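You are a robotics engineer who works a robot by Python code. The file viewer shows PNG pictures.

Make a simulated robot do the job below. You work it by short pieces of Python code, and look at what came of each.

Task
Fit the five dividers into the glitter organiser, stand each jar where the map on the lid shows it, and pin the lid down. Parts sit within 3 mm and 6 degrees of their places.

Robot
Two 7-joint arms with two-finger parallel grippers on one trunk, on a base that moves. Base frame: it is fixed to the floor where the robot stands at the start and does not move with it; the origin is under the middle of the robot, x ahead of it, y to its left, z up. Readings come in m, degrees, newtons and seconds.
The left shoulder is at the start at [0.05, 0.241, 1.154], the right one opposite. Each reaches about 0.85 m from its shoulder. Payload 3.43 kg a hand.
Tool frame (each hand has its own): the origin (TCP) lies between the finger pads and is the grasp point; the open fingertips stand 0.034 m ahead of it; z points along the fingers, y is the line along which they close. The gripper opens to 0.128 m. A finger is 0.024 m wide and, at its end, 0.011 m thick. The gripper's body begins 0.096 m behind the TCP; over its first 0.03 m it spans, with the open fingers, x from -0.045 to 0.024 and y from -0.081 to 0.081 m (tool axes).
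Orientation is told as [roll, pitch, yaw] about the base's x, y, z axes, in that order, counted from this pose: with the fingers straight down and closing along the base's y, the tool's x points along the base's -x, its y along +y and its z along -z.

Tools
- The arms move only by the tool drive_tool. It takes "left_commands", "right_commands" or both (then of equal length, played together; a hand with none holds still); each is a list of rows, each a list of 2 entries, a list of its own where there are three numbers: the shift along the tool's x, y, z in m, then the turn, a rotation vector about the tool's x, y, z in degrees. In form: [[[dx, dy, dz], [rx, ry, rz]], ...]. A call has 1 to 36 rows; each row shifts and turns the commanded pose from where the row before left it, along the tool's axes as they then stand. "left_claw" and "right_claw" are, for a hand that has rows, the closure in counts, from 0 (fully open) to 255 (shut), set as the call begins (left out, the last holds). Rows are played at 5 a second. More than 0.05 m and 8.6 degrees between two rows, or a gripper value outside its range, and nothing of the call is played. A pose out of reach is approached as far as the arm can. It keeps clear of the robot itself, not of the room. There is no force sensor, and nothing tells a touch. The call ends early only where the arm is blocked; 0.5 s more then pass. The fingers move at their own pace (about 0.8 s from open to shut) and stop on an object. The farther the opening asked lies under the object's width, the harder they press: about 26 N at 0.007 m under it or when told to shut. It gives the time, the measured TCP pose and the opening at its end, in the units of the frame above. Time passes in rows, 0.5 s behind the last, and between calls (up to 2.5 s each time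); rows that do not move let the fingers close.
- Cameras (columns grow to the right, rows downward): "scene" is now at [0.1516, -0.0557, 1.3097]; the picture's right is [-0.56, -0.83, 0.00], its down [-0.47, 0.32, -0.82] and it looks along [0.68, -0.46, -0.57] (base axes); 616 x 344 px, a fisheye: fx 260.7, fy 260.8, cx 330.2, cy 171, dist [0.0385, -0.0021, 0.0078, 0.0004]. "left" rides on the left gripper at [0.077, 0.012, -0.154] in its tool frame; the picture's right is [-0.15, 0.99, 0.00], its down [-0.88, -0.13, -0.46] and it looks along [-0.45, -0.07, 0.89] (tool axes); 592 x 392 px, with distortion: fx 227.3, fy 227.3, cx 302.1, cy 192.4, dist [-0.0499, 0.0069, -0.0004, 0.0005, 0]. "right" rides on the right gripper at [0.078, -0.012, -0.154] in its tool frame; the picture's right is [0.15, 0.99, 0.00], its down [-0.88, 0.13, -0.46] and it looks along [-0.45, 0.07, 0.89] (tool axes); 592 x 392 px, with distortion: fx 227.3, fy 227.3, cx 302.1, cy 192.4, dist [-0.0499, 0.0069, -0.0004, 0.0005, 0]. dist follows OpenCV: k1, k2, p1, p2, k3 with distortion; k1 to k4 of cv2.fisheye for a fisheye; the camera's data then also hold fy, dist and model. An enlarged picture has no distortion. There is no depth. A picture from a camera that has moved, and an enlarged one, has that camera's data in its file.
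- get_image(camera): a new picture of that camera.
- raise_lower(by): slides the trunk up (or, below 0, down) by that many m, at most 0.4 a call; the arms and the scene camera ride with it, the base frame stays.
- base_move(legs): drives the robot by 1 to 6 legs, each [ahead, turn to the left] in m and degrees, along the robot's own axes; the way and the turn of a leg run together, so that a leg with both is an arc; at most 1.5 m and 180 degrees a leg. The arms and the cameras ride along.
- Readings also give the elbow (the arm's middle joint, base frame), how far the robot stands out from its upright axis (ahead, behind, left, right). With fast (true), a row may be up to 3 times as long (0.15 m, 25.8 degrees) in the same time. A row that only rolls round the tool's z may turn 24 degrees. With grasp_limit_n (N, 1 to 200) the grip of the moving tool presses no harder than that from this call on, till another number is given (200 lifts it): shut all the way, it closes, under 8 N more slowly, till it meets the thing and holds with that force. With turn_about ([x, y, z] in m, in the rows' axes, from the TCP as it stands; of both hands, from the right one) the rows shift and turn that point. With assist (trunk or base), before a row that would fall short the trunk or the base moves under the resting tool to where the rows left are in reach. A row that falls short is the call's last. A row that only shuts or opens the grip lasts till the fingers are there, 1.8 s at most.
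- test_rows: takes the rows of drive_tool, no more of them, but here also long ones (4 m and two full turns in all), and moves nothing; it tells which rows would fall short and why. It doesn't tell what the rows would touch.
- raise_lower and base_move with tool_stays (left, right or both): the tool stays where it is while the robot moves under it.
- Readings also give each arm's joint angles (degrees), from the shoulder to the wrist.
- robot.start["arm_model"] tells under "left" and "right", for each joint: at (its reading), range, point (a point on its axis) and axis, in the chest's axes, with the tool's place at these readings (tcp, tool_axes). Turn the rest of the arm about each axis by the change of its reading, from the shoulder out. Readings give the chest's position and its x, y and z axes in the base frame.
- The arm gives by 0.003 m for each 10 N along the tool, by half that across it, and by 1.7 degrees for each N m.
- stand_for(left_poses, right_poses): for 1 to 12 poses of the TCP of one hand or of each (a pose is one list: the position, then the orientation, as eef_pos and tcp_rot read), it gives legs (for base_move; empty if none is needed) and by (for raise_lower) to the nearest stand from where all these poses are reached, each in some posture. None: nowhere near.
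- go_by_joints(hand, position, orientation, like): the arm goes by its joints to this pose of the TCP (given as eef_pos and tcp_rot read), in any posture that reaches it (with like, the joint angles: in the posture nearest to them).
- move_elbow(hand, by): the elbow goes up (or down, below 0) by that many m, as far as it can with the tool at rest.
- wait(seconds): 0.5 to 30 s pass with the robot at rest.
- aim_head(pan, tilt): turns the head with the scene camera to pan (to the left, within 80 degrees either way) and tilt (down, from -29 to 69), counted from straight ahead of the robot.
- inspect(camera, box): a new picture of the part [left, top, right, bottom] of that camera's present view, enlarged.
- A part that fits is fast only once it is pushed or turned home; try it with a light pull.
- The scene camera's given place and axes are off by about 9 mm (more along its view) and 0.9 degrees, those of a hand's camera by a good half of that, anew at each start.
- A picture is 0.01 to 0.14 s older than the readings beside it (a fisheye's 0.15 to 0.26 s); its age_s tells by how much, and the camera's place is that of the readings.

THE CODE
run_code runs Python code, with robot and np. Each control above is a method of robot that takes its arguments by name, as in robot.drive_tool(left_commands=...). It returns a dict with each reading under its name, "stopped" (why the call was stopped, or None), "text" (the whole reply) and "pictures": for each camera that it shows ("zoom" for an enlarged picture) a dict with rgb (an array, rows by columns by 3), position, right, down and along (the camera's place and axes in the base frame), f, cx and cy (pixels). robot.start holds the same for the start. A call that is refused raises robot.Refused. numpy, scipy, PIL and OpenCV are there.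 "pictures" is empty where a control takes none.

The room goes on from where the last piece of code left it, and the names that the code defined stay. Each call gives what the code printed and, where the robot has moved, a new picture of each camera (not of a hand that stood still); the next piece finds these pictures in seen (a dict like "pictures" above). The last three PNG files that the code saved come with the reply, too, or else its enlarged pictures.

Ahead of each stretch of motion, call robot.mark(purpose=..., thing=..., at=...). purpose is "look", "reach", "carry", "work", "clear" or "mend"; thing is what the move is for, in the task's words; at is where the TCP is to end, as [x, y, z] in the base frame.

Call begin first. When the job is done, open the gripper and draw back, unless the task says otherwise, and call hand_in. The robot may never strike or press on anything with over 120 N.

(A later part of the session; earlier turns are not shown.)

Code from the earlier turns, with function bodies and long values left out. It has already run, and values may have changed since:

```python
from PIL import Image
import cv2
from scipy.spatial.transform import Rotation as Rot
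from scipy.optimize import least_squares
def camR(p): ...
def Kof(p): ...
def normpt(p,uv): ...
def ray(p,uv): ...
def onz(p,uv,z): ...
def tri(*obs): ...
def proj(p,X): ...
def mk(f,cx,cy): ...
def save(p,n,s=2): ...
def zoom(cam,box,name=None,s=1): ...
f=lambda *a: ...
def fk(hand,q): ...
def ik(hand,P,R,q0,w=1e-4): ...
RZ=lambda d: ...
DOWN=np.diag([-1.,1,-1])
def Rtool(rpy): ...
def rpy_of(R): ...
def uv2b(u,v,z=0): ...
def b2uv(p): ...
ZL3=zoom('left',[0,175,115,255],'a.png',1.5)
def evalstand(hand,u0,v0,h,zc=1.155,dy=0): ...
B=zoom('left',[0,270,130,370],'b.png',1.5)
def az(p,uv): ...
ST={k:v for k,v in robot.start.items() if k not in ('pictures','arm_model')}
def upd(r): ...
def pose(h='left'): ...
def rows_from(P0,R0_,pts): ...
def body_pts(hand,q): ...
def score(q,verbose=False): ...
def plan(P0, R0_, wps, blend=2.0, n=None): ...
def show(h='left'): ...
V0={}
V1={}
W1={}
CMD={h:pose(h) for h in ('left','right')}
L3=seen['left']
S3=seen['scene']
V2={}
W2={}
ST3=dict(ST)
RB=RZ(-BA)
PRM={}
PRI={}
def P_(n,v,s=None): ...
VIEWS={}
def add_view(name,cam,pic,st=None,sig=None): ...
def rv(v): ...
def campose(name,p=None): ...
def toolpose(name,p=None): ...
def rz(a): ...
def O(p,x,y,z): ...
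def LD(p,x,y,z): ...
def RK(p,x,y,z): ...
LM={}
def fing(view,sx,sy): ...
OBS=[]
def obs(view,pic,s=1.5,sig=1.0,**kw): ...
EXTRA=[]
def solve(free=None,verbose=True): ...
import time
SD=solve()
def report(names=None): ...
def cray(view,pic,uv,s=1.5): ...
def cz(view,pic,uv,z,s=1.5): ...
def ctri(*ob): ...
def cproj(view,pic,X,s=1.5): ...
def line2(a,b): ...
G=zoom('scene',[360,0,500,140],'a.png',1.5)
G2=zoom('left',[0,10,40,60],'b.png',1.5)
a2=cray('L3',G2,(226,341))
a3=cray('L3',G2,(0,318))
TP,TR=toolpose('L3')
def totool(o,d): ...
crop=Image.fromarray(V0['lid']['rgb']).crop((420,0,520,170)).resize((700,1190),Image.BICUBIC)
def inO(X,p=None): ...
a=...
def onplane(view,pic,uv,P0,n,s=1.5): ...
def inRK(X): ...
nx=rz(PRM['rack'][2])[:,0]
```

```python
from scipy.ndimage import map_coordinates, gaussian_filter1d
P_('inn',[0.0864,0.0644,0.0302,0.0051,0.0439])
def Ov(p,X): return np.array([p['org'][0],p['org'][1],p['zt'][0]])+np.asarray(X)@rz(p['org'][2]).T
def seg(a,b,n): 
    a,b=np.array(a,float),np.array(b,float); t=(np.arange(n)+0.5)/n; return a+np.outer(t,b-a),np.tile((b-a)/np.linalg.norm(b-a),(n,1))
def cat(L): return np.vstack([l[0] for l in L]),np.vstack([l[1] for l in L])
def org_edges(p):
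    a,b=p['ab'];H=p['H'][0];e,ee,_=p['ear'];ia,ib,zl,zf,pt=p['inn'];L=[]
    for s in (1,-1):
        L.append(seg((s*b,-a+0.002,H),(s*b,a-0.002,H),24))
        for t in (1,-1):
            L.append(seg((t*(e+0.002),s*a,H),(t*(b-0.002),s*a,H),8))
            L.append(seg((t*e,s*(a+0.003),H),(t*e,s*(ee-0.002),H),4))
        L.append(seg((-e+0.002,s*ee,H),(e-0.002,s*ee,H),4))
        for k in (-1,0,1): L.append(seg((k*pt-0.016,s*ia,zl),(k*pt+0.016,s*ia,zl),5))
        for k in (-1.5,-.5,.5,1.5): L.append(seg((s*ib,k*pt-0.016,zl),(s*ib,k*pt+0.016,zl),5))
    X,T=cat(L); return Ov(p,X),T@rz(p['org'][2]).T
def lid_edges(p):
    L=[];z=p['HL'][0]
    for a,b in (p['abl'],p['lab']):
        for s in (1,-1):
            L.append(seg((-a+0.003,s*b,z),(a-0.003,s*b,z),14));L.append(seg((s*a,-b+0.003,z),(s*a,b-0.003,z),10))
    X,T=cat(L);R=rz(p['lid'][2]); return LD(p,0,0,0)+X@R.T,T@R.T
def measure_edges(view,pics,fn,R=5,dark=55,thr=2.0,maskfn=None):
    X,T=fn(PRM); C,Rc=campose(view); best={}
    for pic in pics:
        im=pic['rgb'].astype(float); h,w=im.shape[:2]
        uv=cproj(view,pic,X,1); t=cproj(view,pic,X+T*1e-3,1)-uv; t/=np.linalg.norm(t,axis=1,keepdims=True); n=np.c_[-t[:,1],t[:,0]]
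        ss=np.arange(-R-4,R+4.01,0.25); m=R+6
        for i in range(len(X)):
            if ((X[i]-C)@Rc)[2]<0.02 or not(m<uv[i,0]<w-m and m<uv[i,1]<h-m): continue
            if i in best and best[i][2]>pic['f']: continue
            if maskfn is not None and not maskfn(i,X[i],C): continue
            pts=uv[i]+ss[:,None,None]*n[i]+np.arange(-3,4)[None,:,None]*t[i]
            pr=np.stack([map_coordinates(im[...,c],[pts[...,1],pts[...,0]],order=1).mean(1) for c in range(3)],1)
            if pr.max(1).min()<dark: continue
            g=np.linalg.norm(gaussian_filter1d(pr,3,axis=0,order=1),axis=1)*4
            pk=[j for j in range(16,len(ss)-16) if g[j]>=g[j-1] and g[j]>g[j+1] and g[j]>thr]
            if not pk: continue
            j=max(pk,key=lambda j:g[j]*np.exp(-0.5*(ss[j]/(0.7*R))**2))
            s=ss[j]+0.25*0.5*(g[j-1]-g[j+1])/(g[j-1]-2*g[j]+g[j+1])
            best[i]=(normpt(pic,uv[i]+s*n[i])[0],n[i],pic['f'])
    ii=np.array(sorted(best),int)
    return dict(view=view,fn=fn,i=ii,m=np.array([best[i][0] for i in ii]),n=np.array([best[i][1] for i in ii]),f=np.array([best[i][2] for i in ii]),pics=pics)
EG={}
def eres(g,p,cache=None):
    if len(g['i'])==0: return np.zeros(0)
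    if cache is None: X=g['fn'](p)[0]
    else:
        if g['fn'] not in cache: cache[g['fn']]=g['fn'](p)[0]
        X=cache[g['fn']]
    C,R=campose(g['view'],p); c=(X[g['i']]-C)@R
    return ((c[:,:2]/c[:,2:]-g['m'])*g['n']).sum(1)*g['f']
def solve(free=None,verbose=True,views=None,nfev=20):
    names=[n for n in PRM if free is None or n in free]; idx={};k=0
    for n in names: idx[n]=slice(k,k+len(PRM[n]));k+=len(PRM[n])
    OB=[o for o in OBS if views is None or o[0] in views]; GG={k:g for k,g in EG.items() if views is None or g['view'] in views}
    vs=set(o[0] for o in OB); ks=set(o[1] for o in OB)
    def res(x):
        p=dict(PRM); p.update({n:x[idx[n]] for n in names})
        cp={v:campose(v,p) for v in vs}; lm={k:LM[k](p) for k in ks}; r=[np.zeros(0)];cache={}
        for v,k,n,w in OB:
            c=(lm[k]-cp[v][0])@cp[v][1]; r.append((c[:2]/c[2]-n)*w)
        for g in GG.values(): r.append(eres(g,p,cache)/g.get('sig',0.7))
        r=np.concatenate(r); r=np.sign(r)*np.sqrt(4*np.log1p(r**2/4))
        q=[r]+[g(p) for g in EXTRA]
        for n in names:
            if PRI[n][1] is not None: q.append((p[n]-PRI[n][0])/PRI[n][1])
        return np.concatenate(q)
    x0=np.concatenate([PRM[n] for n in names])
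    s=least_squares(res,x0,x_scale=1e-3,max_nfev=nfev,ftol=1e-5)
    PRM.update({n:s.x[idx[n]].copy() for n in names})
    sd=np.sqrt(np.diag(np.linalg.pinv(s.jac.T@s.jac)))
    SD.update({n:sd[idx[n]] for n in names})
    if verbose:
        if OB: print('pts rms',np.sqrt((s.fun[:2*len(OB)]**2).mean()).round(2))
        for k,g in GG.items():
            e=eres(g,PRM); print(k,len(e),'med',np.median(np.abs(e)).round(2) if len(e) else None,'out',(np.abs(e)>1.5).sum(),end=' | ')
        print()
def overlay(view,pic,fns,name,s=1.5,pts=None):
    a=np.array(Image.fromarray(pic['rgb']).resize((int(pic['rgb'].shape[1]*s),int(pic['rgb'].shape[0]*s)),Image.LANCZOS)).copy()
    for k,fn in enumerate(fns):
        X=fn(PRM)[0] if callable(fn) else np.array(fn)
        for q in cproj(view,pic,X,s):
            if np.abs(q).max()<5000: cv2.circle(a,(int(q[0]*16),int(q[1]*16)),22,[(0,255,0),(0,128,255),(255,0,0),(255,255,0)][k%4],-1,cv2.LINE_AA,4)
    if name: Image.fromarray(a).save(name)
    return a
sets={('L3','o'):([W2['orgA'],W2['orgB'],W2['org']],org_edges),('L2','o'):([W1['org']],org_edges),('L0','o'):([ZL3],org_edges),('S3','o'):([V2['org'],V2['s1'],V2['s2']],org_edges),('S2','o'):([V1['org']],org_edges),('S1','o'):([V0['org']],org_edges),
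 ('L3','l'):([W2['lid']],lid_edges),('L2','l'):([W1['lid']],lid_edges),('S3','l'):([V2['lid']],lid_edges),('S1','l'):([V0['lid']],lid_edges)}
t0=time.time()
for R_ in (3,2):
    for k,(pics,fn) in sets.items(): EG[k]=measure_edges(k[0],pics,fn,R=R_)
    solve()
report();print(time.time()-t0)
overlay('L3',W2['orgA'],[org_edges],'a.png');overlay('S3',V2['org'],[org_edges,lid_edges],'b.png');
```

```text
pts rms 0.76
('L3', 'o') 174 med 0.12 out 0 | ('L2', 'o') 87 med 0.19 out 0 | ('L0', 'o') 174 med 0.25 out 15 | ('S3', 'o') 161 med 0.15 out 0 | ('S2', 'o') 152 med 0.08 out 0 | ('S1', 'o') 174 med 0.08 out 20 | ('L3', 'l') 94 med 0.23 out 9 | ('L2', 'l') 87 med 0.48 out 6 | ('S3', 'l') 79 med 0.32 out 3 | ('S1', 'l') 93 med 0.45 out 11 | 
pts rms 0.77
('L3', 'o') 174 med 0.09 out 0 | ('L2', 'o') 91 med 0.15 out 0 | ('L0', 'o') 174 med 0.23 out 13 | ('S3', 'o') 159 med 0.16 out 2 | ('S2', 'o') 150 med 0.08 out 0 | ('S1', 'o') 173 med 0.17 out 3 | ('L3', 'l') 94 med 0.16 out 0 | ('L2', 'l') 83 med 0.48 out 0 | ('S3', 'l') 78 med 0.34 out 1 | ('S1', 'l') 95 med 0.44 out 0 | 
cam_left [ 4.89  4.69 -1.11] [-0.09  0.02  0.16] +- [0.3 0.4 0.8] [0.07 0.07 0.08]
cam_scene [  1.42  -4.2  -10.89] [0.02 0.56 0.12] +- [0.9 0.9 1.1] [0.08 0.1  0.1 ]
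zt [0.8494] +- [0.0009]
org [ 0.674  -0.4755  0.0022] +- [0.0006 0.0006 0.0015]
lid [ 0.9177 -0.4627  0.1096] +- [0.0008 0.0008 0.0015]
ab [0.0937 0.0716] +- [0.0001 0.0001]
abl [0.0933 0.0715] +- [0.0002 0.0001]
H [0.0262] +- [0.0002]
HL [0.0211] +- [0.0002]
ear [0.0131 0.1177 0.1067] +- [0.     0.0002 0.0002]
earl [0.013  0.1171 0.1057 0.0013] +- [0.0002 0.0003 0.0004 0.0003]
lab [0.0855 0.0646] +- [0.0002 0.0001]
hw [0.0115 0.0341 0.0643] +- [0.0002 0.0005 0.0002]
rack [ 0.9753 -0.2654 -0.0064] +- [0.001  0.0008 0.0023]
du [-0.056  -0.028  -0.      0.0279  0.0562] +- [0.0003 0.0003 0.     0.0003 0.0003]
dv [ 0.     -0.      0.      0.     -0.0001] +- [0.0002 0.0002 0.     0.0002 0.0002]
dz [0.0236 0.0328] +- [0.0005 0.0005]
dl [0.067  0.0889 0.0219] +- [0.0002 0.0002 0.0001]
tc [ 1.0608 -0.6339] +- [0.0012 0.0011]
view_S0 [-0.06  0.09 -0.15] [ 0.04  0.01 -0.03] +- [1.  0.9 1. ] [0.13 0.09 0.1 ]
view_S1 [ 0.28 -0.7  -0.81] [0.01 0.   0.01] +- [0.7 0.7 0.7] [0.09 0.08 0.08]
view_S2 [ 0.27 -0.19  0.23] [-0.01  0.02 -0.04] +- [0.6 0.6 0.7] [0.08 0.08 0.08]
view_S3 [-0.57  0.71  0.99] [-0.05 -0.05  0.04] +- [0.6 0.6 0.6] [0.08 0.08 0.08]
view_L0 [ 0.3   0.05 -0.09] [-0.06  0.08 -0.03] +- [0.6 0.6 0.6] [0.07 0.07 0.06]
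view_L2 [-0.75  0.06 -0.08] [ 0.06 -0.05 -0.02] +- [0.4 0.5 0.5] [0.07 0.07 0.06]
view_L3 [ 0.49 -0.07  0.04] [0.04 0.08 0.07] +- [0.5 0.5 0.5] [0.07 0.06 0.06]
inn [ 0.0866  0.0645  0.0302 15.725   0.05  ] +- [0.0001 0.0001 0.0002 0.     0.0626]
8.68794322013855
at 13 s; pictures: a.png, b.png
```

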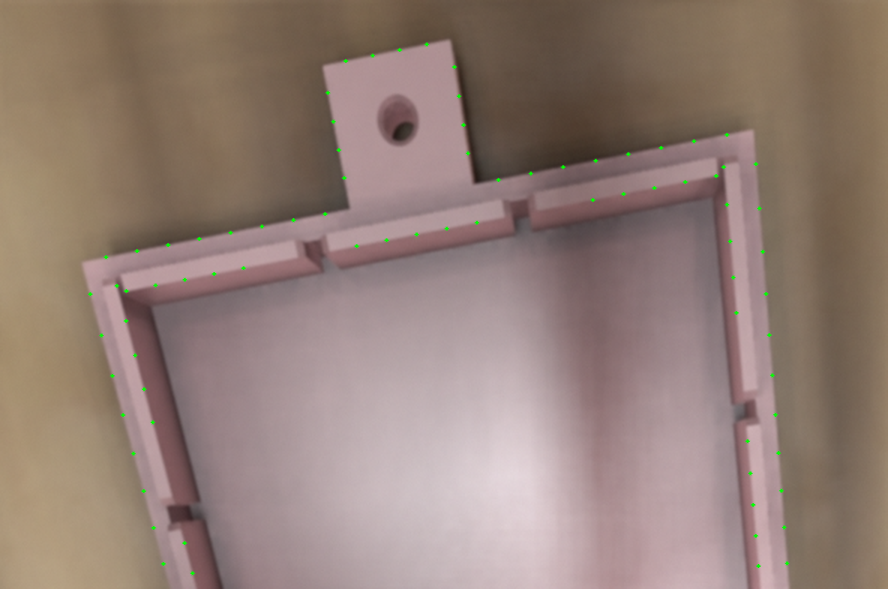

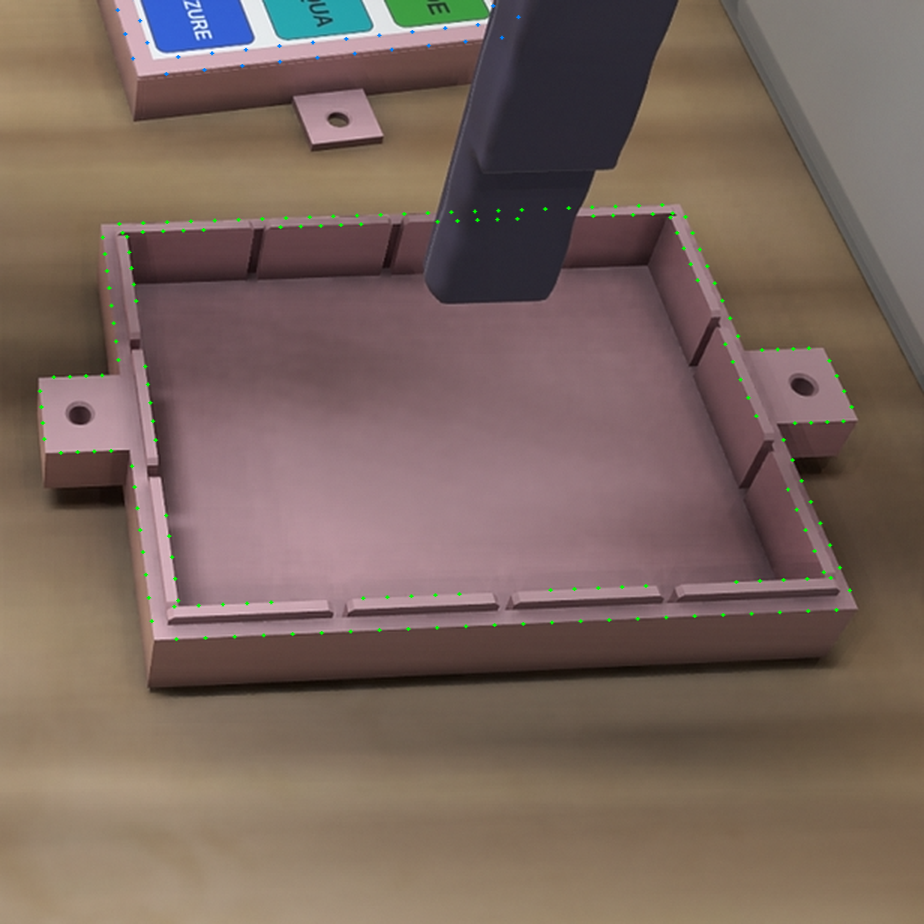

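```python
PRM['inn'][3:]=[0.005,0.044];PRI['inn']=(np.array([0.0865,0.0645,0.0302,0.005,0.044]),np.array([1e-4,1e-4,3e-4,1e-5,1e-5]))
for k,(pics,fn) in sets.items(): EG[k]=measure_edges(k[0],pics,fn,R=2)
solve(verbose=False)
ZT=PRM['zt'][0];TIP=0.034
def TR_(yaw,lean_u=0,lean_v=0):
    # bench-frame tool rotation; lean: top of the hand leans toward +u / +v by that many degrees
    return rv([0,np.radians(lean_u),0])@rv([-np.radians(lean_v),0,0])@RZ(yaw)@DOWN
def cmd(): return RB@CMD['left'][0],RB@CMD['left'][1]
def meas(): P,R=pose('left'); return RB@P,RB@R
def cnt(w): return int(round(255*(1-w/0.128)))
def mark(purpose,thing,P): robot.mark(purpose=purpose,thing=thing,at=(RB.T@np.array(P)).round(4).tolist())
HIST=[]
def go(wps,claw=None,blend=2.0,test=True,hold=0,pre=0,dry=False,**kw):
    P0,R0_=cmd(); pts=[(P0,R0_)]*pre+(plan(P0,R0_,wps,blend) if wps else [])
    pts+=[pts[-1] if pts else (P0,R0_)]*hold
    rows=rows_from(P0,R0_,pts)
    assert len(rows)<=36,len(rows)
    if test and wps:
        t=robot.test_rows(left_commands=rows)
        if dry: print(len(rows),t['text']); return
        assert 'every row is in reach' in t['text'],t['text']
    if claw is not None: kw['left_claw']=int(claw)
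    r=upd(robot.drive_tool(left_commands=rows,**kw))
    CMD['left']=(RB.T@pts[-1][0],RB.T@pts[-1][1]); HIST.append((cmd(),meas(),dict(ST)))
    if r['stopped']: print('STOPPED',r['stopped'],r['text'])
    P,R=meas();Pc,Rc=cmd()
    print(f"t {ST['t']} rows {len(rows)} P",P,'open',ST['left_opening'],'m-c',np.round((P-Pc)*1000,1),np.round(Rot.from_matrix(R@Rc.T).as_rotvec(degrees=True),2),'q',np.round(ST['left_joint angles']).astype(int).tolist(),'el',np.round(b2uv(ST['left_elbow']),2),'cz',ST['chest position'][2])
    return r
G2P=RK(PRM,PRM['du'][1],0,0.016+TIP); yawR=np.degrees(PRM['rack'][2])
mark('reach','long divider (nearer one)',G2P)
go([(G2P+[0,0,0.035],TR_(90+yawR),0.04)],claw=cnt(0.016),blend=3);
```

```text
t 16.3 rows 12 P [ 0.9498 -0.266   0.9345] open 0.0159 m-c [ 2.6 -0.8  0.1] [-0.3   0.2  -0.23] q [113, 74, -118, 77, -82, 86, -39] el [ 0.75 -0.04  1.19] cz 1.1552
at 16 s; pictures: scene, left
```

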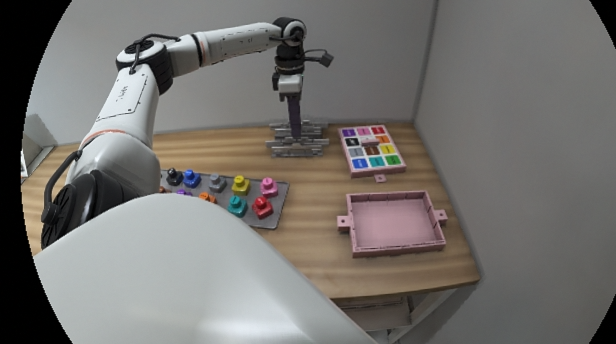

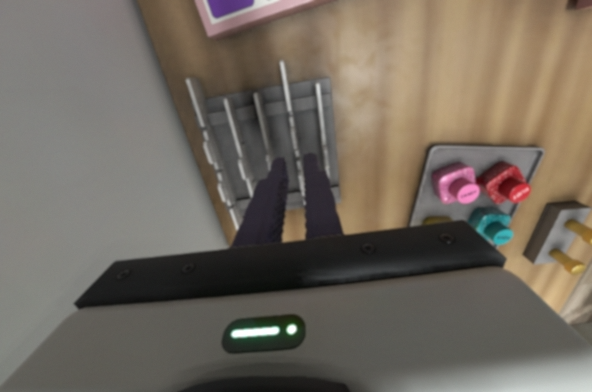

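```python
r=robot.get_image(camera='left');print(r['text']);upd(r)
W4={};V4={}
W4['rack']=zoom('left',[170,50,380,240],'a.png',1.5)
W4['near']=zoom('left',[235,55,350,135])
W4['tips']=zoom('left',[250,130,345,200],'b.png',1.5)
W4['jars']=zoom('left',[410,135,592,280])
W4['lid']=zoom('left',[180,0,340,60])
V4['rack']=zoom('scene',[262,100,334,165],'c.png',1.5)
V4['org']=zoom('scene',[332,175,452,270]);V4['lid']=zoom('scene',[330,112,415,190])
add_view('L4','left',W4['rack'],ST)
print(W4['rack']['position'],seen['left']['position'],V4['rack']['position'],S3['position'])
def fkpose(st=None):
    st=st or ST; p,R,_,_=fk('left',st['left_joint angles']); A_=np.array(st['chest axes']).T
    return RB@(np.array(st['chest position'])+A_@p),RB@A_@R
for st in (ST3,ST):
    p,R=fkpose(st); print((p-RB@st['left_eef_pos'])*1000,Rot.from_matrix(R@(RB@Rtool(st['left_tcp_rot'])).T).as_rotvec(degrees=True))
```

```text
taken
[ 0.7902 -0.6088  1.088 ] [ 0.7902 -0.6088  1.088 ] [ 0.2633 -0.4232  1.2956] [ 0.2633 -0.4231  1.2945]
[-0.404  -1.7679  0.4079] [-0.1749 -0.0934 -0.1324]
[-1.1317  1.0752 -0.4185] [ 0.0788 -0.0331  0.1353]
at 16 s; pictures: a.png, b.png, c.png
```

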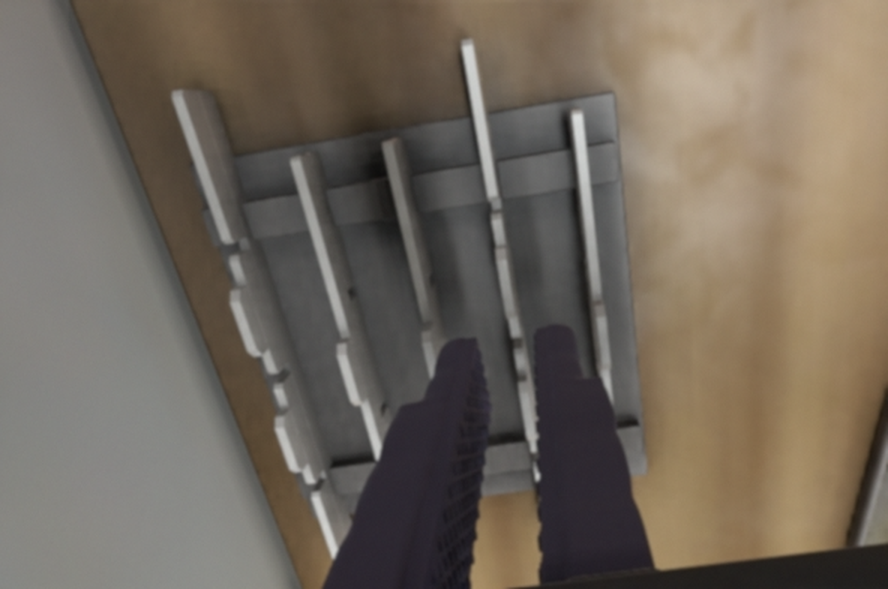

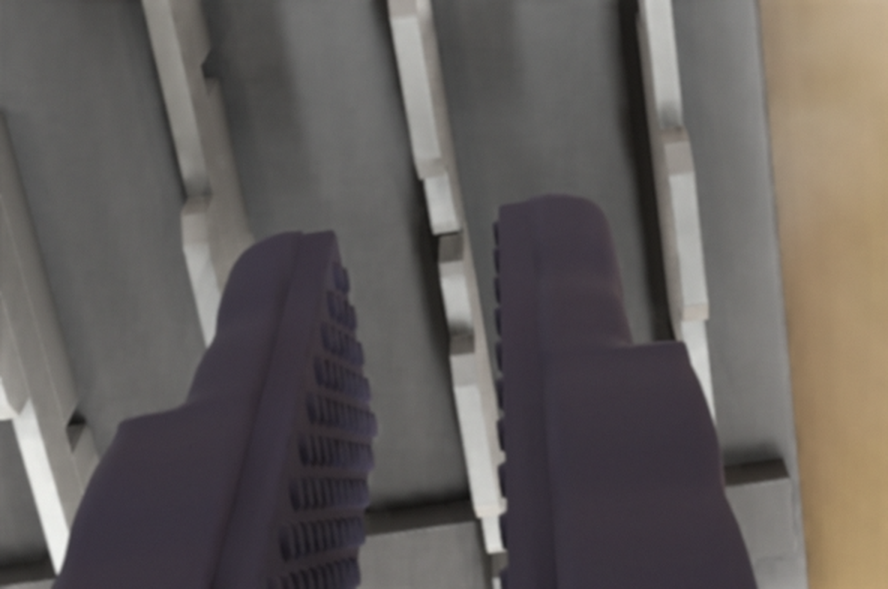

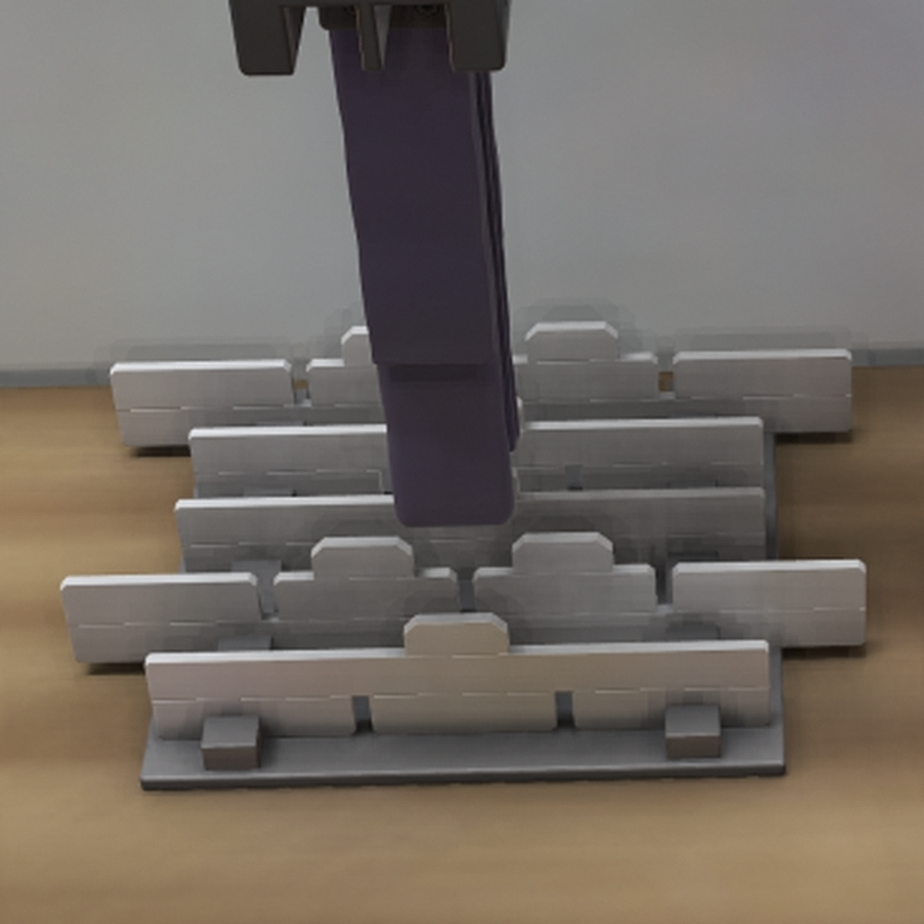

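```python
P_('dg',[0.0015,0.0093,0.0213,0.0890,0.0670],[0.0002,0.0003,0.0003,0.0002,0.0002])  # half thick, tab h, height, half len long, short
def div_local(p,lng):
    t,th,h,La,Lb=p['dg'];Lh=La if lng else Lb;L=[];V=[]
    def add(a,b,n,vis): L.append(seg(a,b,n));V.extend([vis]*n)
    secs=[(0.048,Lh-0.002,6),(0.0355,0.040,1),(0.004,0.009,1)] if lng else [(0.014,Lh-0.002,8)]
    tabs=[0.022,-0.022] if lng else [0.]
    for sx in (1,-1):
        for sy in (1,-1):
            for a,b,n in secs: add((sx*t,sy*a,0),(sx*t,sy*b,0),n,0)
            add((sx*t,sy*Lh,-0.003),(sx*t,sy*Lh,-h+0.003),4,sx)
            add((sx*t,sy*(Lh-0.003),-h),(sx*t,sy*(Lh-0.016),-h),3,sx*2)
        for c in tabs:
            add((sx*t,c-0.007,th),(sx*t,c+0.007,th),3,0)
            for sy in (1,-1): add((sx*t,c+sy*0.011,0.001),(sx*t,c+sy*0.011,th-0.0035),1,sx)
    X,T=cat(L);return X,T,np.array(V)
_cache={}
def div_loc(p,lng):
    k=(lng,)+tuple(p['dg'])
    if k not in _cache:
        if len(_cache)>200:_cache.clear()
        _cache[k]=div_local(p,lng)
    return _cache[k]
LONG=[False,True,False,False,True]
def rackpose(i): return lambda p:(RK(p,p['du'][i],p['dv'][i],p['dz'][0]),rz(p['rack'][2]))
def div_fn(posefn,lng,bottom=True):
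    def fn(p):
        X,T,V=div_loc(p,lng);P,R=posefn(p);return P+X@R.T,T@R.T
    def mask(i,Xw,C):
        X,T,V=div_loc(PRM,lng);P,R=posefn(PRM);d=(C-Xw)/np.linalg.norm(C-Xw)
        if V[i]==0: return True
        if abs(V[i])==2 and not bottom: return False
        return np.sign(V[i])*(d@R[:,0])>0.12
    fn.mask=mask;return fn
RF=[div_fn(rackpose(i),LONG[i],bottom=LONG[i]) for i in range(5)]
def toponly(fn,lng): return lambda i,X,C: div_loc(PRM,lng)[2][i]==0
def meas_e(key,view,pics,fn,R,mask=None,dark=55,sig=0.7):
    g=measure_edges(view,pics,fn,R=R,dark=dark,maskfn=mask or getattr(fn,'mask',None));g['sig']=sig;EG[key]=g;return g
obs('L4',W4['rack'],sig=3,d5R=(178,93),d4R=(296,158),d3R=(388,142),d2R=(466,41),d1R=(577,112))
solve(verbose=False)
for R_ in (3,2):
    for i in range(5):
        meas_e(('L4',i),'L4',[W4['rack'],W4['near'],W4['tips']],RF[i],R_,dark=75)
        meas_e(('S3',i),'S3',[V2['rack']],RF[i],2,dark=75)
        meas_e(('S2',i),'S2',[V1['rack']],RF[i],2,dark=75)
        meas_e(('L2',i),'L2',[W1['rack']],RF[i],2,dark=75)
    meas_e(('L4','l'),'L4',[W4['lid']],lid_edges,R_+1)
    solve()
report(['cam_left','cam_scene','zt','org','rack','du','dv','dz','dg','view_L4','view_L3'])
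overlay('L4',W4['rack'],RF,'a.png');overlay('S3',V2['rack'],RF,'b.png');overlay('L4',W4['near'],RF,'c.png')
P,R=toolpose('L4');print('tool',P,(P-cmd()[0])*1000,Rot.from_matrix(R@cmd()[1].T).as_rotvec(degrees=True),'target',RK(PRM,PRM['du'][1],0,0.016+TIP),np.degrees(PRM['rack'][2]))
```

```text
pts rms 0.81
('L3', 'o') 174 med 0.09 out 0 | ('L2', 'o') 90 med 0.13 out 0 | ('L0', 'o') 174 med 0.23 out 13 | ('S3', 'o') 161 med 0.15 out 2 | ('S2', 'o') 152 med 0.06 out 0 | ('S1', 'o') 174 med 0.2 out 0 | ('L3', 'l') 94 med 0.14 out 0 | ('L2', 'l') 83 med 0.5 out 0 | ('S3', 'l') 78 med 0.36 out 1 | ('S1', 'l') 95 med 0.47 out 0 | ('L4', 0) 16 med 0.15 out 3 | ('S3', 0) 47 med 0.16 out 1 | ('S2', 0) 37 med 0.18 out 1 | ('L2', 0) 45 med 0.23 out 0 | ('L4', 1) 10 med 0.12 out 0 | ('S3', 1) 51 med 0.17 out 1 | ('S2', 1) 52 med 0.11 out 0 | ('L2', 1) 51 med 0.24 out 1 | ('L4', 2) 12 med 0.14 out 0 | ('S3', 2) 42 med 0.13 out 1 | ('S2', 2) 44 med 0.08 out 0 | ('L2', 2) 46 med 0.27 out 1 | ('L4', 3) 23 med 0.14 out 2 | ('S3', 3) 45 med 0.13 out 0 | ('S2', 3) 45 med 0.28 out 0 | ('L2', 3) 47 med 0.23 out 0 | ('L4', 4) 41 med 0.07 out 0 | ('S3', 4) 55 med 0.2 out 0 | ('S2', 4) 56 med 0.09 out 0 | ('L2', 4) 57 med 0.21 out 0 | ('L4', 'l') 12 med 0.15 out 2 | 
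pts rms 0.82
('L3', 'o') 174 med 0.09 out 0 | ('L2', 'o') 90 med 0.13 out 0 | ('L0', 'o') 174 med 0.23 out 13 | ('S3', 'o') 161 med 0.16 out 2 | ('S2', 'o') 152 med 0.06 out 0 | ('S1', 'o') 174 med 0.2 out 0 | ('L3', 'l') 94 med 0.22 out 0 | ('L2', 'l') 83 med 0.52 out 0 | ('S3', 'l') 78 med 0.28 out 0 | ('S1', 'l') 95 med 0.42 out 0 | ('L4', 0) 13 med 0.09 out 0 | ('S3', 0) 47 med 0.16 out 0 | ('S2', 0) 36 med 0.17 out 0 | ('L2', 0) 45 med 0.22 out 0 | ('L4', 1) 13 med 0.1 out 0 | ('S3', 1) 50 med 0.18 out 1 | ('S2', 1) 52 med 0.13 out 0 | ('L2', 1) 51 med 0.22 out 1 | ('L4', 2) 13 med 0.25 out 2 | ('S3', 2) 42 med 0.11 out 0 | ('S2', 2) 44 med 0.09 out 0 | ('L2', 2) 46 med 0.25 out 0 | ('L4', 3) 23 med 0.11 out 0 | ('S3', 3) 45 med 0.17 out 0 | ('S2', 3) 44 med 0.29 out 0 | ('L2', 3) 47 med 0.22 out 0 | ('L4', 4) 41 med 0.06 out 0 | ('S3', 4) 56 med 0.15 out 0 | ('S2', 4) 56 med 0.09 out 0 | ('L2', 4) 58 med 0.2 out 0 | ('L4', 'l') 18 med 0.25 out 0 | 
cam_left [ 4.89  4.68 -0.96] [-0.1   0.01  0.2 ] +- [0.3 0.4 0.8] [0.06 0.07 0.07]
cam_scene [  1.31  -4.24 -10.63] [-0.    0.58  0.15] +- [0.9 0.9 0.9] [0.08 0.09 0.1 ]
zt [0.8493] +- [0.0009]
org [ 0.6737 -0.4756  0.0014] +- [0.0005 0.0004 0.0012]
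rack [ 0.9757 -0.2657 -0.0077] +- [0.0005 0.0006 0.0013]
du [-0.0561 -0.028  -0.      0.028   0.056 ] +- [0.0001 0.     0.     0.0001 0.0001]
dv [ 0.0001  0.0001 -0.      0.0001  0.0001] +- [0.0001 0.0001 0.     0.0001 0.0001]
dz [0.0234 0.0322] +- [0.0002 0.0002]
dg [0.0016 0.009  0.0209 0.0891 0.0671] +- [0.     0.     0.0002 0.0001 0.0001]
view_L4 [0.16 0.46 0.23] [ 0.04 -0.    0.02] +- [0.4 0.5 0.4] [0.09 0.08 0.06]
view_L3 [ 0.29 -0.24 -0.06] [0.03 0.1  0.06] +- [0.4 0.4 0.4] [0.07 0.06 0.05]
tool [ 0.9499 -0.2656  0.9347] [ 2.8095 -0.352   0.3017] [-0.2607  0.2021 -0.2128] target [ 0.9477 -0.2655  0.8993] -0.44202039077614036
at 16 s; pictures: a.png, b.png, c.png
```

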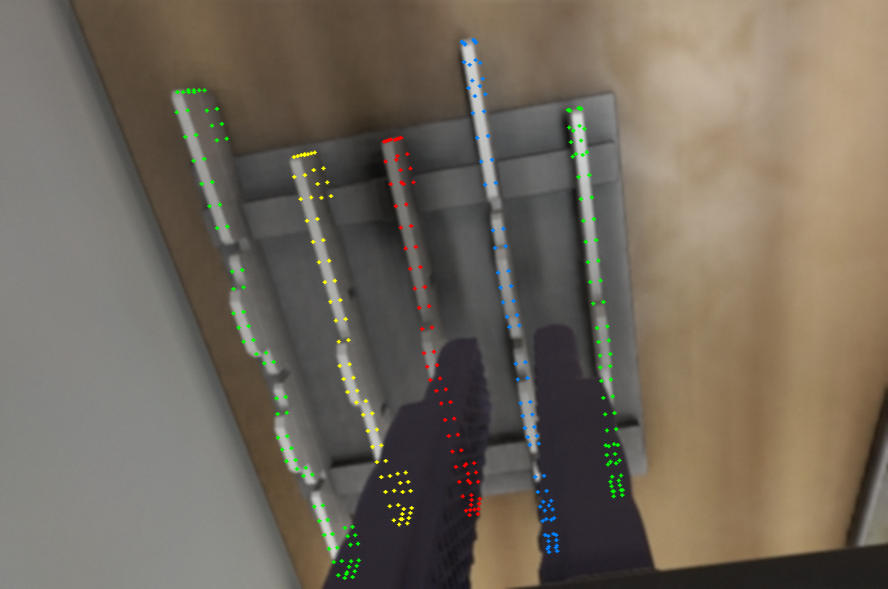

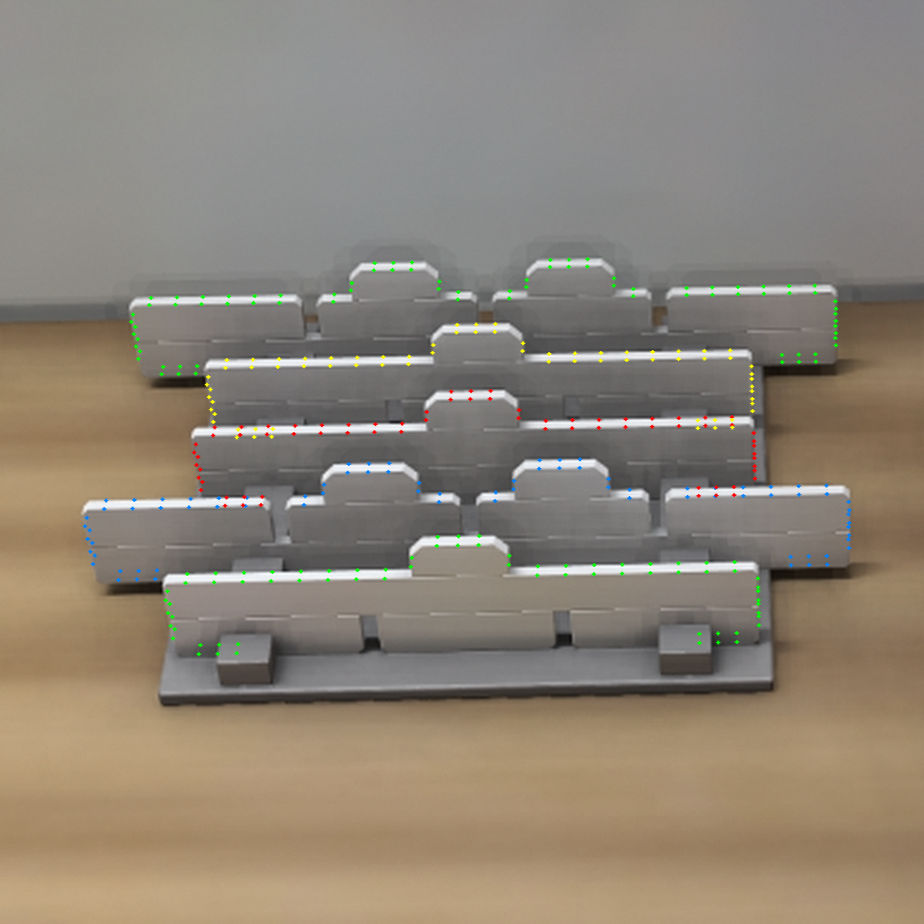

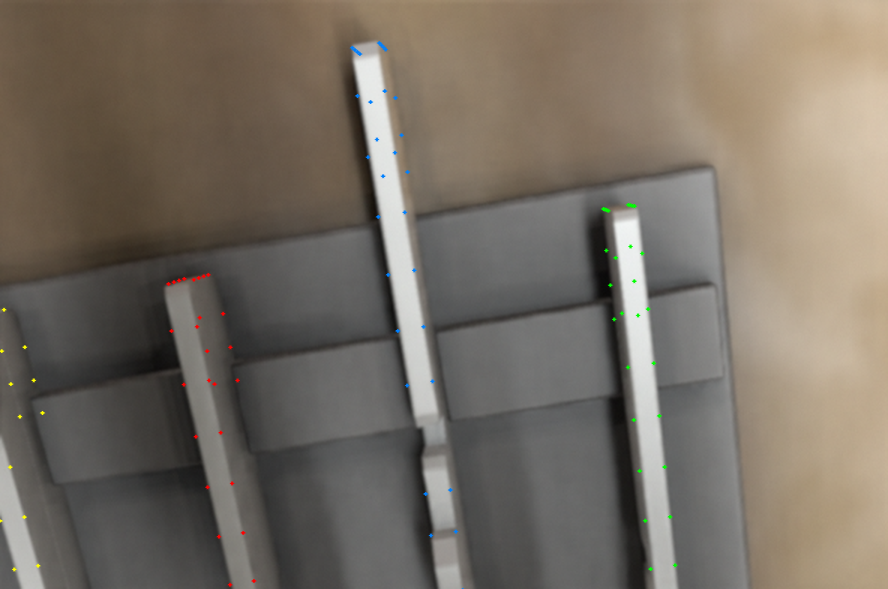

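```python
OFF=[np.zeros(3),np.eye(3)]
def set_off(P,R): OFF[0]=P-cmd()[0];OFF[1]=R@cmd()[1].T
def gt(wps,**kw): return go([(np.array(w[0])-OFF[0],OFF[1].T@w[1])+tuple(w[2:]) for w in wps],**kw)
set_off(*toolpose('L4'));ZT=PRM['zt'][0]
yawR=np.degrees(PRM['rack'][2]);G2P=RK(PRM,PRM['du'][1],PRM['dv'][1],PRM['dz'][0]-0.009+TIP)
mark('reach','long divider (nearer one)',G2P)
gt([(G2P+[0,0,0.02],TR_(90+yawR),0.012),(G2P,TR_(90+yawR),0.01)],blend=1.5)
print(G2P)
go([],claw=255,hold=1)
a=zoom('left',[200,50,380,240],'a.png',1.5);b=zoom('scene',[262,100,334,165],'b.png',1.5)
```

```text
t 17.8 rows 5 P [ 0.9448 -0.2656  0.8972] open 0.0159 m-c [-0.1 -0.6 -0.2] [-0.06 -0.2  -0.27] q [108, 74, -118, 78, -83, 81, -37] el [ 0.75 -0.04  1.18] cz 1.1552
[ 0.9477 -0.2654  0.8977]
t 18.5 rows 1 P [ 0.9448 -0.2655  0.8973] open 0.0024 m-c [-0.1 -0.5 -0.1] [-0.06 -0.2  -0.27] q [108, 74, -118, 78, -83, 81, -38] el [ 0.75 -0.04  1.18] cz 1.1552
at 19 s; pictures: scene, left, a.png, b.png
```

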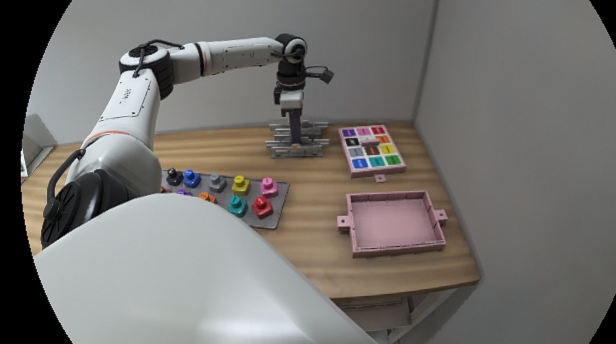

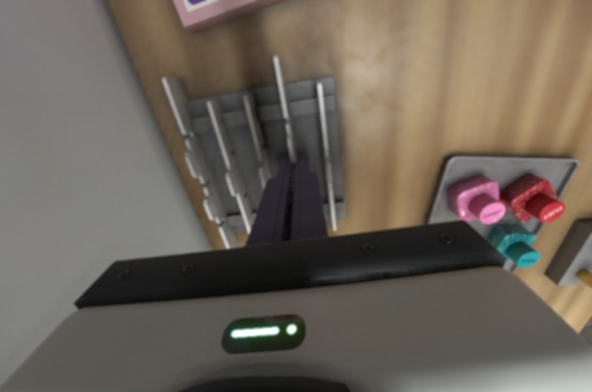

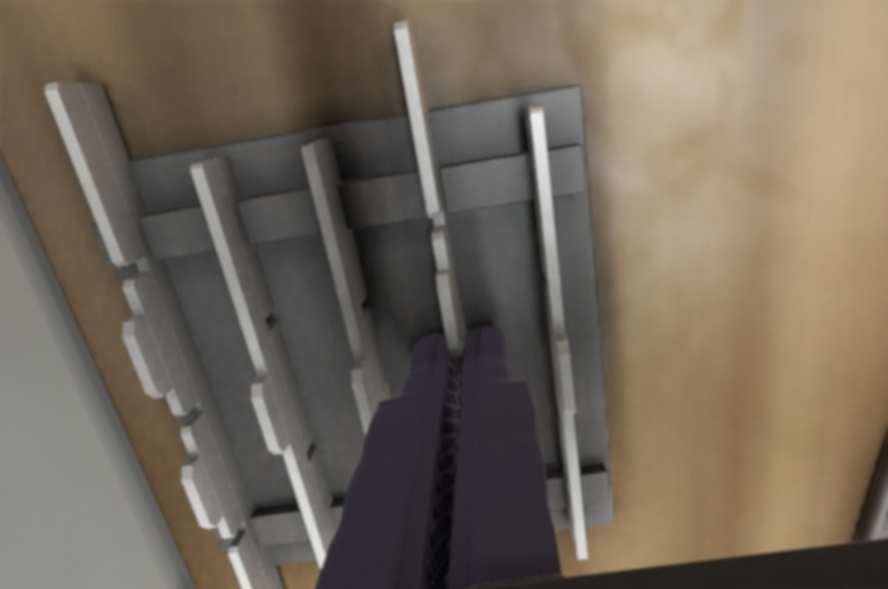

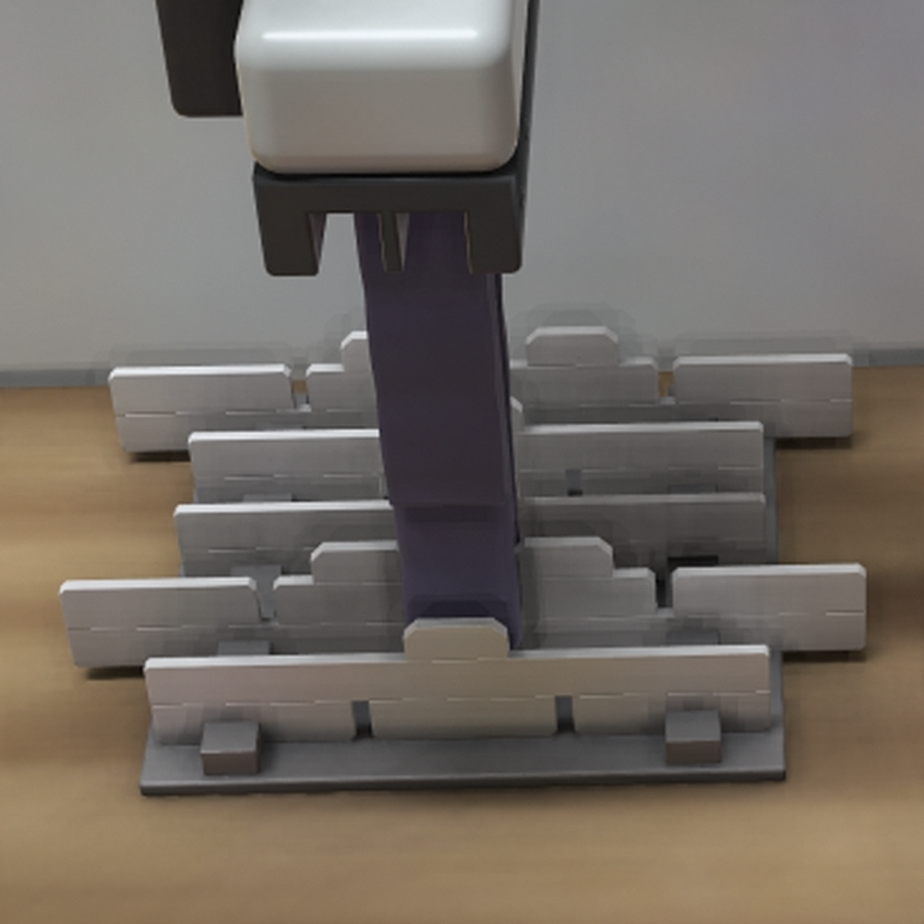

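```python
def gripper_boxes(op):
    h=op/2;B=[]
    for s in (1,-1):
        for (y0,y1,z0,z1) in ((h-0.0008,h+0.012,-0.005,0.035),(h-0.0008,h+0.0175,-0.1,0.004)):
            B.append((np.array([-0.013,min(s*y0,s*y1),z0]),np.array([0.013,max(s*y0,s*y1),z1])))
    B.append((np.array([-0.046,-max(0.066,h+0.018),-0.14]),np.array([0.025,max(0.066,h+0.018),-0.093])))
    return B
def hidden(X,C,TP,TR,op,arm=False):
    o=TR.T@(C-TP);d=TR.T@(X-TP)-o
    B=gripper_boxes(op)
    if arm: B=B+[(np.array([-0.05,-0.05,-0.30]),np.array([0.05,0.05,-0.14])),(np.array([0.04,-0.01,-0.195]),np.array([0.107,0.035,-0.148]))]
    with np.errstate(divide='ignore',invalid='ignore'):
        for lo,hi in B:
            t0,t1=(lo-o)/d,(hi-o)/d;a=np.minimum(t0,t1).max();b=np.maximum(t0,t1).min()
            if a<b and b>0 and a<1: return True
    return False
def meas_e(key,view,pics,fn,R,mask=None,dark=0,sig=0.7):
    m0=mask or getattr(fn,'mask',None);V=VIEWS[view]
    def m(i,X,C):
        if m0 is not None and not m0(i,X,C): return False
        if 'TP' in V:
            TP,TR=toolpose(view) if V['cam']=='left' else (V['TP'],V['TR'])
            return not hidden(X,C,TP,TR,V['open'],V['cam']=='scene')
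        return True
    g=measure_edges(view,pics,fn,R=R,dark=dark,maskfn=m);g['sig']=sig;EG[key]=g;return g
def zoom_pts(cam,view,X,margin=8,minw=None,name=None):
    base=seen[cam];uv=cproj(view,base,X,1);H_,W_=base['rgb'].shape[:2]
    lo=uv.min(0)-margin;hi=uv.max(0)+margin
    if minw:
        c=(lo+hi)/2;h=np.maximum((hi-lo)/2,np.array([minw/2,minw/2*(0.66 if cam=='left' else 1)]));lo,hi=c-h,c+h
    box=[max(0,lo[0]),max(0,lo[1]),min(W_,hi[0]),min(H_,hi[1])]
    if box[2]-box[0]<12 or box[3]-box[1]<12: return None
    return zoom(cam,box,name,1.5)
def new_views(tag):
    g=robot.get_image(camera='left')['pictures']['left'];add_view('L'+tag,'left',g,ST);seen['left']=g
    g=robot.get_image(camera='scene')['pictures']['scene'];add_view('S'+tag,'scene',g,ST);seen['scene']=g
    return 'L'+tag,'S'+tag
def rackfn(pn,i): return div_fn(lambda p:(np.array([p[pn][0],p[pn][1],p['zt'][0]])+rz(p[pn][2])@np.array([p['du'][i],p['dv'][i],p['dz'][0]]),rz(p[pn][2])),LONG[i],bottom=LONG[i])
L,S=new_views('5')
P_('rack2',PRM['rack']+[-0.0025,0,0]);RF2=[rackfn('rack2',i) for i in range(5)]
W5=dict(rack=a,near=zoom('left',[235,48,350,130]),lid=zoom('left',[165,0,300,50]),far=zoom('left',[150,60,270,180]))
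V5=dict(rack=b,org=zoom('scene',[332,175,452,270]),lid=zoom('scene',[330,112,415,190]))
add_view('S4','scene',V4['rack'])
for R_ in (5,3,2):
    for i in range(5):
        meas_e((L,i),L,[W5['rack'],W5['near'],W5['far']],RF2[i],R_)
        meas_e((S,i),S,[V5['rack']],RF2[i],min(R_,3))
        meas_e(('S4',i),'S4',[V4['rack']],RF[i],min(R_,3),dark=75)
        meas_e(('L4',i),'L4',[W4['rack'],W4['near'],W4['tips']],RF[i],2)
    meas_e((L,'l'),L,[W5['lid']],lid_edges,R_)
    for s_,vv in ((S,V5),('S4',V4)):
        meas_e((s_,'l'),s_,[vv['lid']],lid_edges,R_);meas_e((s_,'o'),s_,[vv['org']],org_edges,R_)
    solve(free=['rack2','view_'+L,'view_'+S,'view_S4','view_L4'],views=[L,S,'S4','L4'],verbose=R_==2)
report(['rack','rack2','view_L5','view_S5','view_S4','view_S3'])
P,R=toolpose(L);print('tool',P,(P-cmd()[0])*1000,Rot.from_matrix(R@cmd()[1].T).as_rotvec(degrees=True))
Pd=np.array([*PRM['rack2'][:2],ZT])+rz(PRM['rack2'][2])@np.array([PRM['du'][1],PRM['dv'][1],PRM['dz'][0]])
print('divider in tool',R.T@(Pd-P)*1000,Rot.from_matrix((RZ(90)@DOWN)@R.T@rz(PRM['rack2'][2])).as_rotvec(degrees=True))
print([ (k,campose(k)[0]) for k in ('S3','S4','S5')])
for h in HIST: p,R_=fkpose(h[2]);print('fk-cmd',(p-h[0][0])*1000,'meas-cmd',(h[1][0]-h[0][0])*1000,h[2]['chest position'],h[2]['robot x, y, heading'])
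overlay(L,W5['rack'],RF2,'a.png');overlay(S,V5['rack'],RF2,'b.png');
```

```text
pts rms 0.36
('L4', 0) 25 med 0.8 out 4 | ('L4', 1) 26 med 0.62 out 0 | ('L4', 2) 22 med 0.61 out 0 | ('L4', 3) 30 med 0.24 out 0 | ('L4', 4) 47 med 0.06 out 0 | ('L4', 'l') 18 med 0.28 out 0 | ('L5', 0) 38 med 0.34 out 0 | ('S5', 0) 48 med 0.25 out 0 | ('S4', 0) 34 med 0.23 out 0 | ('L5', 1) 20 med 0.52 out 1 | ('S5', 1) 55 med 0.28 out 5 | ('S4', 1) 38 med 0.15 out 0 | ('L5', 2) 26 med 0.78 out 3 | ('S5', 2) 37 med 0.4 out 0 | ('S4', 2) 24 med 0.19 out 0 | ('L5', 3) 41 med 0.56 out 0 | ('S5', 3) 38 med 0.35 out 1 | ('S4', 3) 24 med 0.19 out 0 | ('L5', 4) 46 med 0.15 out 4 | ('S5', 4) 47 med 0.38 out 2 | ('S4', 4) 47 med 0.19 out 0 | ('L5', 'l') 11 med 0.79 out 3 | ('S5', 'l') 94 med 0.37 out 0 | ('S5', 'o') 174 med 0.07 out 0 | ('S4', 'l') 94 med 0.42 out 0 | ('S4', 'o') 174 med 0.08 out 0 | 
rack [ 0.9757 -0.2657 -0.0077] +- [0.0005 0.0006 0.0013]
rack2 [ 0.9743 -0.2656 -0.0068] +- [0.0001 0.     0.0006]
view_L5 [ 0.84  0.63 -0.21] [-0.06 -0.07 -0.05] +- [0.1 0.1 0.1] [0.07 0.07 0.04]
view_S5 [-0.03 -0.25 -0.12] [-0.02 -0.02  0.03] +- [0.1 0.2 0.2] [0.02 0.02 0.01]
view_S4 [ 0.34 -0.09  0.24] [-0.03  0.02  0.02] +- [0.1 0.2 0.2] [0.01 0.02 0.01]
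view_S3 [-0.66  0.75  0.91] [-0.06 -0.05  0.03] +- [0.6 0.6 0.6] [0.08 0.08 0.08]
tool [ 0.9456 -0.2649  0.8971] [ 0.724   0.1641 -0.3318] [-0.1207 -0.273  -0.3238]
divider in tool [ 0.4859 -0.4983 24.3703] [-0.1423  0.4746  0.1638]
[('S3', array([ 0.3729, -0.3247,  1.3058])), ('S4', array([ 0.374 , -0.3256,  1.3063])), ('S5', array([ 0.3736, -0.3258,  1.306 ]))]
fk-cmd [ 1.5173  0.2657 -0.3444] meas-cmd [ 2.649  -0.8095  0.0741] [0.1514, -0.3266, 1.1552] [0.1494, -0.3315, -68.1]
fk-cmd [ 0.4194  0.8112 -0.3949] meas-cmd [-0.0845 -0.5653 -0.2169] [0.1514, -0.3266, 1.1552] [0.1494, -0.3315, -68.1]
fk-cmd [ 0.5762  0.8994 -0.3272] meas-cmd [-0.1146 -0.4699 -0.1169] [0.1514, -0.3266, 1.1552] [0.1494, -0.3315, -68.1]
at 19 s; pictures: a.png, b.png
```

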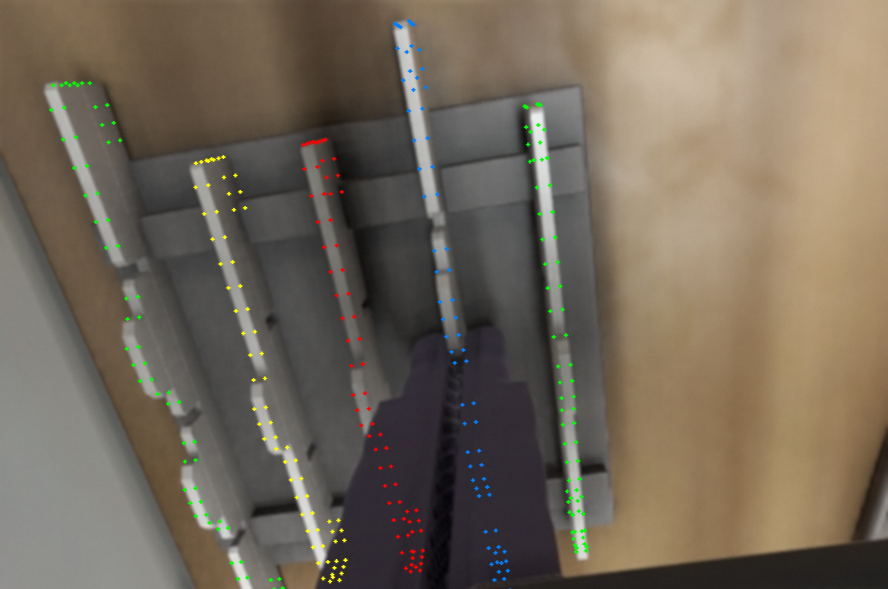

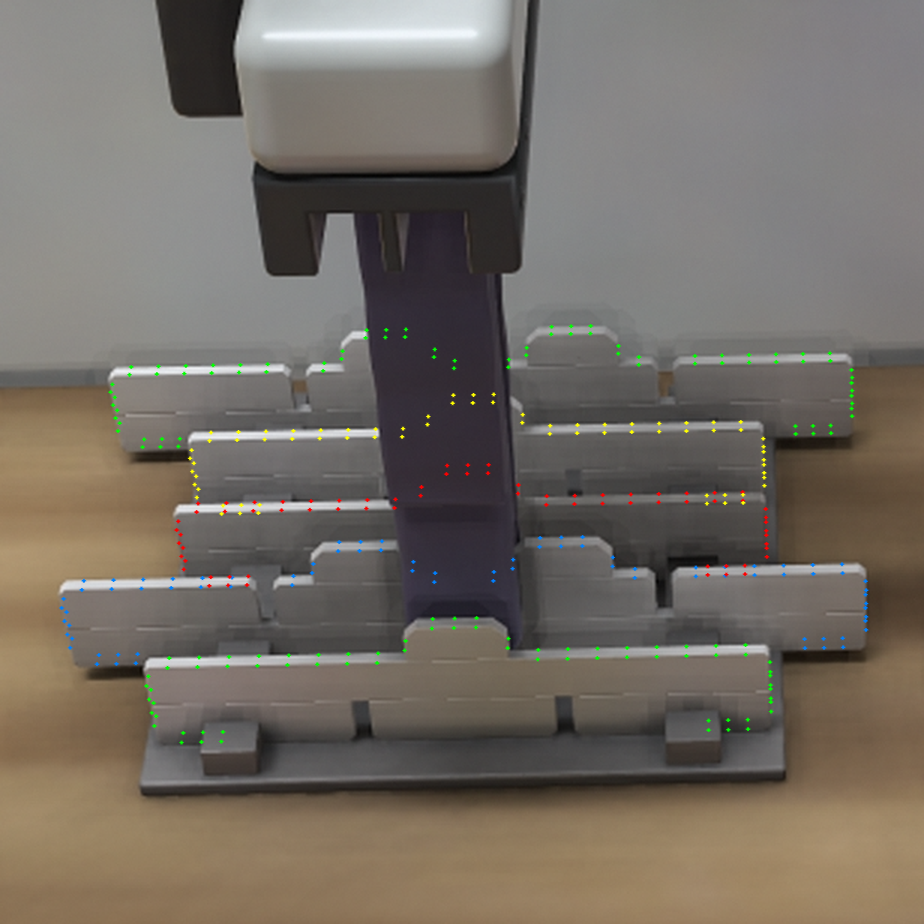

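```python
OFF[0]=np.array([0.0005,0.0002,-0.0002]);OFF[1]=rv(np.radians([-0.1,-0.1,-0.25]))
P,R=toolpose('L5');yawO=np.degrees(PRM['org'][2])
Pc,Rc=cmd()
seat=O(PRM,0.022,0,0.005+0.021+0.0244)
hov=seat+[0,0,0.0252+0.008]
mark('carry','long divider (first) into the organiser',seat)
p0=Pc+OFF[0];R0t=OFF[1]@Rc
gt([(p0+[0,0,0.015],R0t,0.01),(p0+[0,0,0.058],R0t,0.03),(hov+[0.01,0.008,0.022],TR_(90+yawO),0.04),(hov,TR_(90+yawO),0.012)],blend=2);
```

```text
t 22.2 rows 15 P [ 0.696  -0.4747  0.9337] open 0.0024 m-c [0.7 1.1 0.6] [-0.3  -0.1  -0.33] q [111, 45, -114, 106, -78, 78, 16] el [ 0.76 -0.19  1.23] cz 1.1551
at 22 s; pictures: scene, left
```

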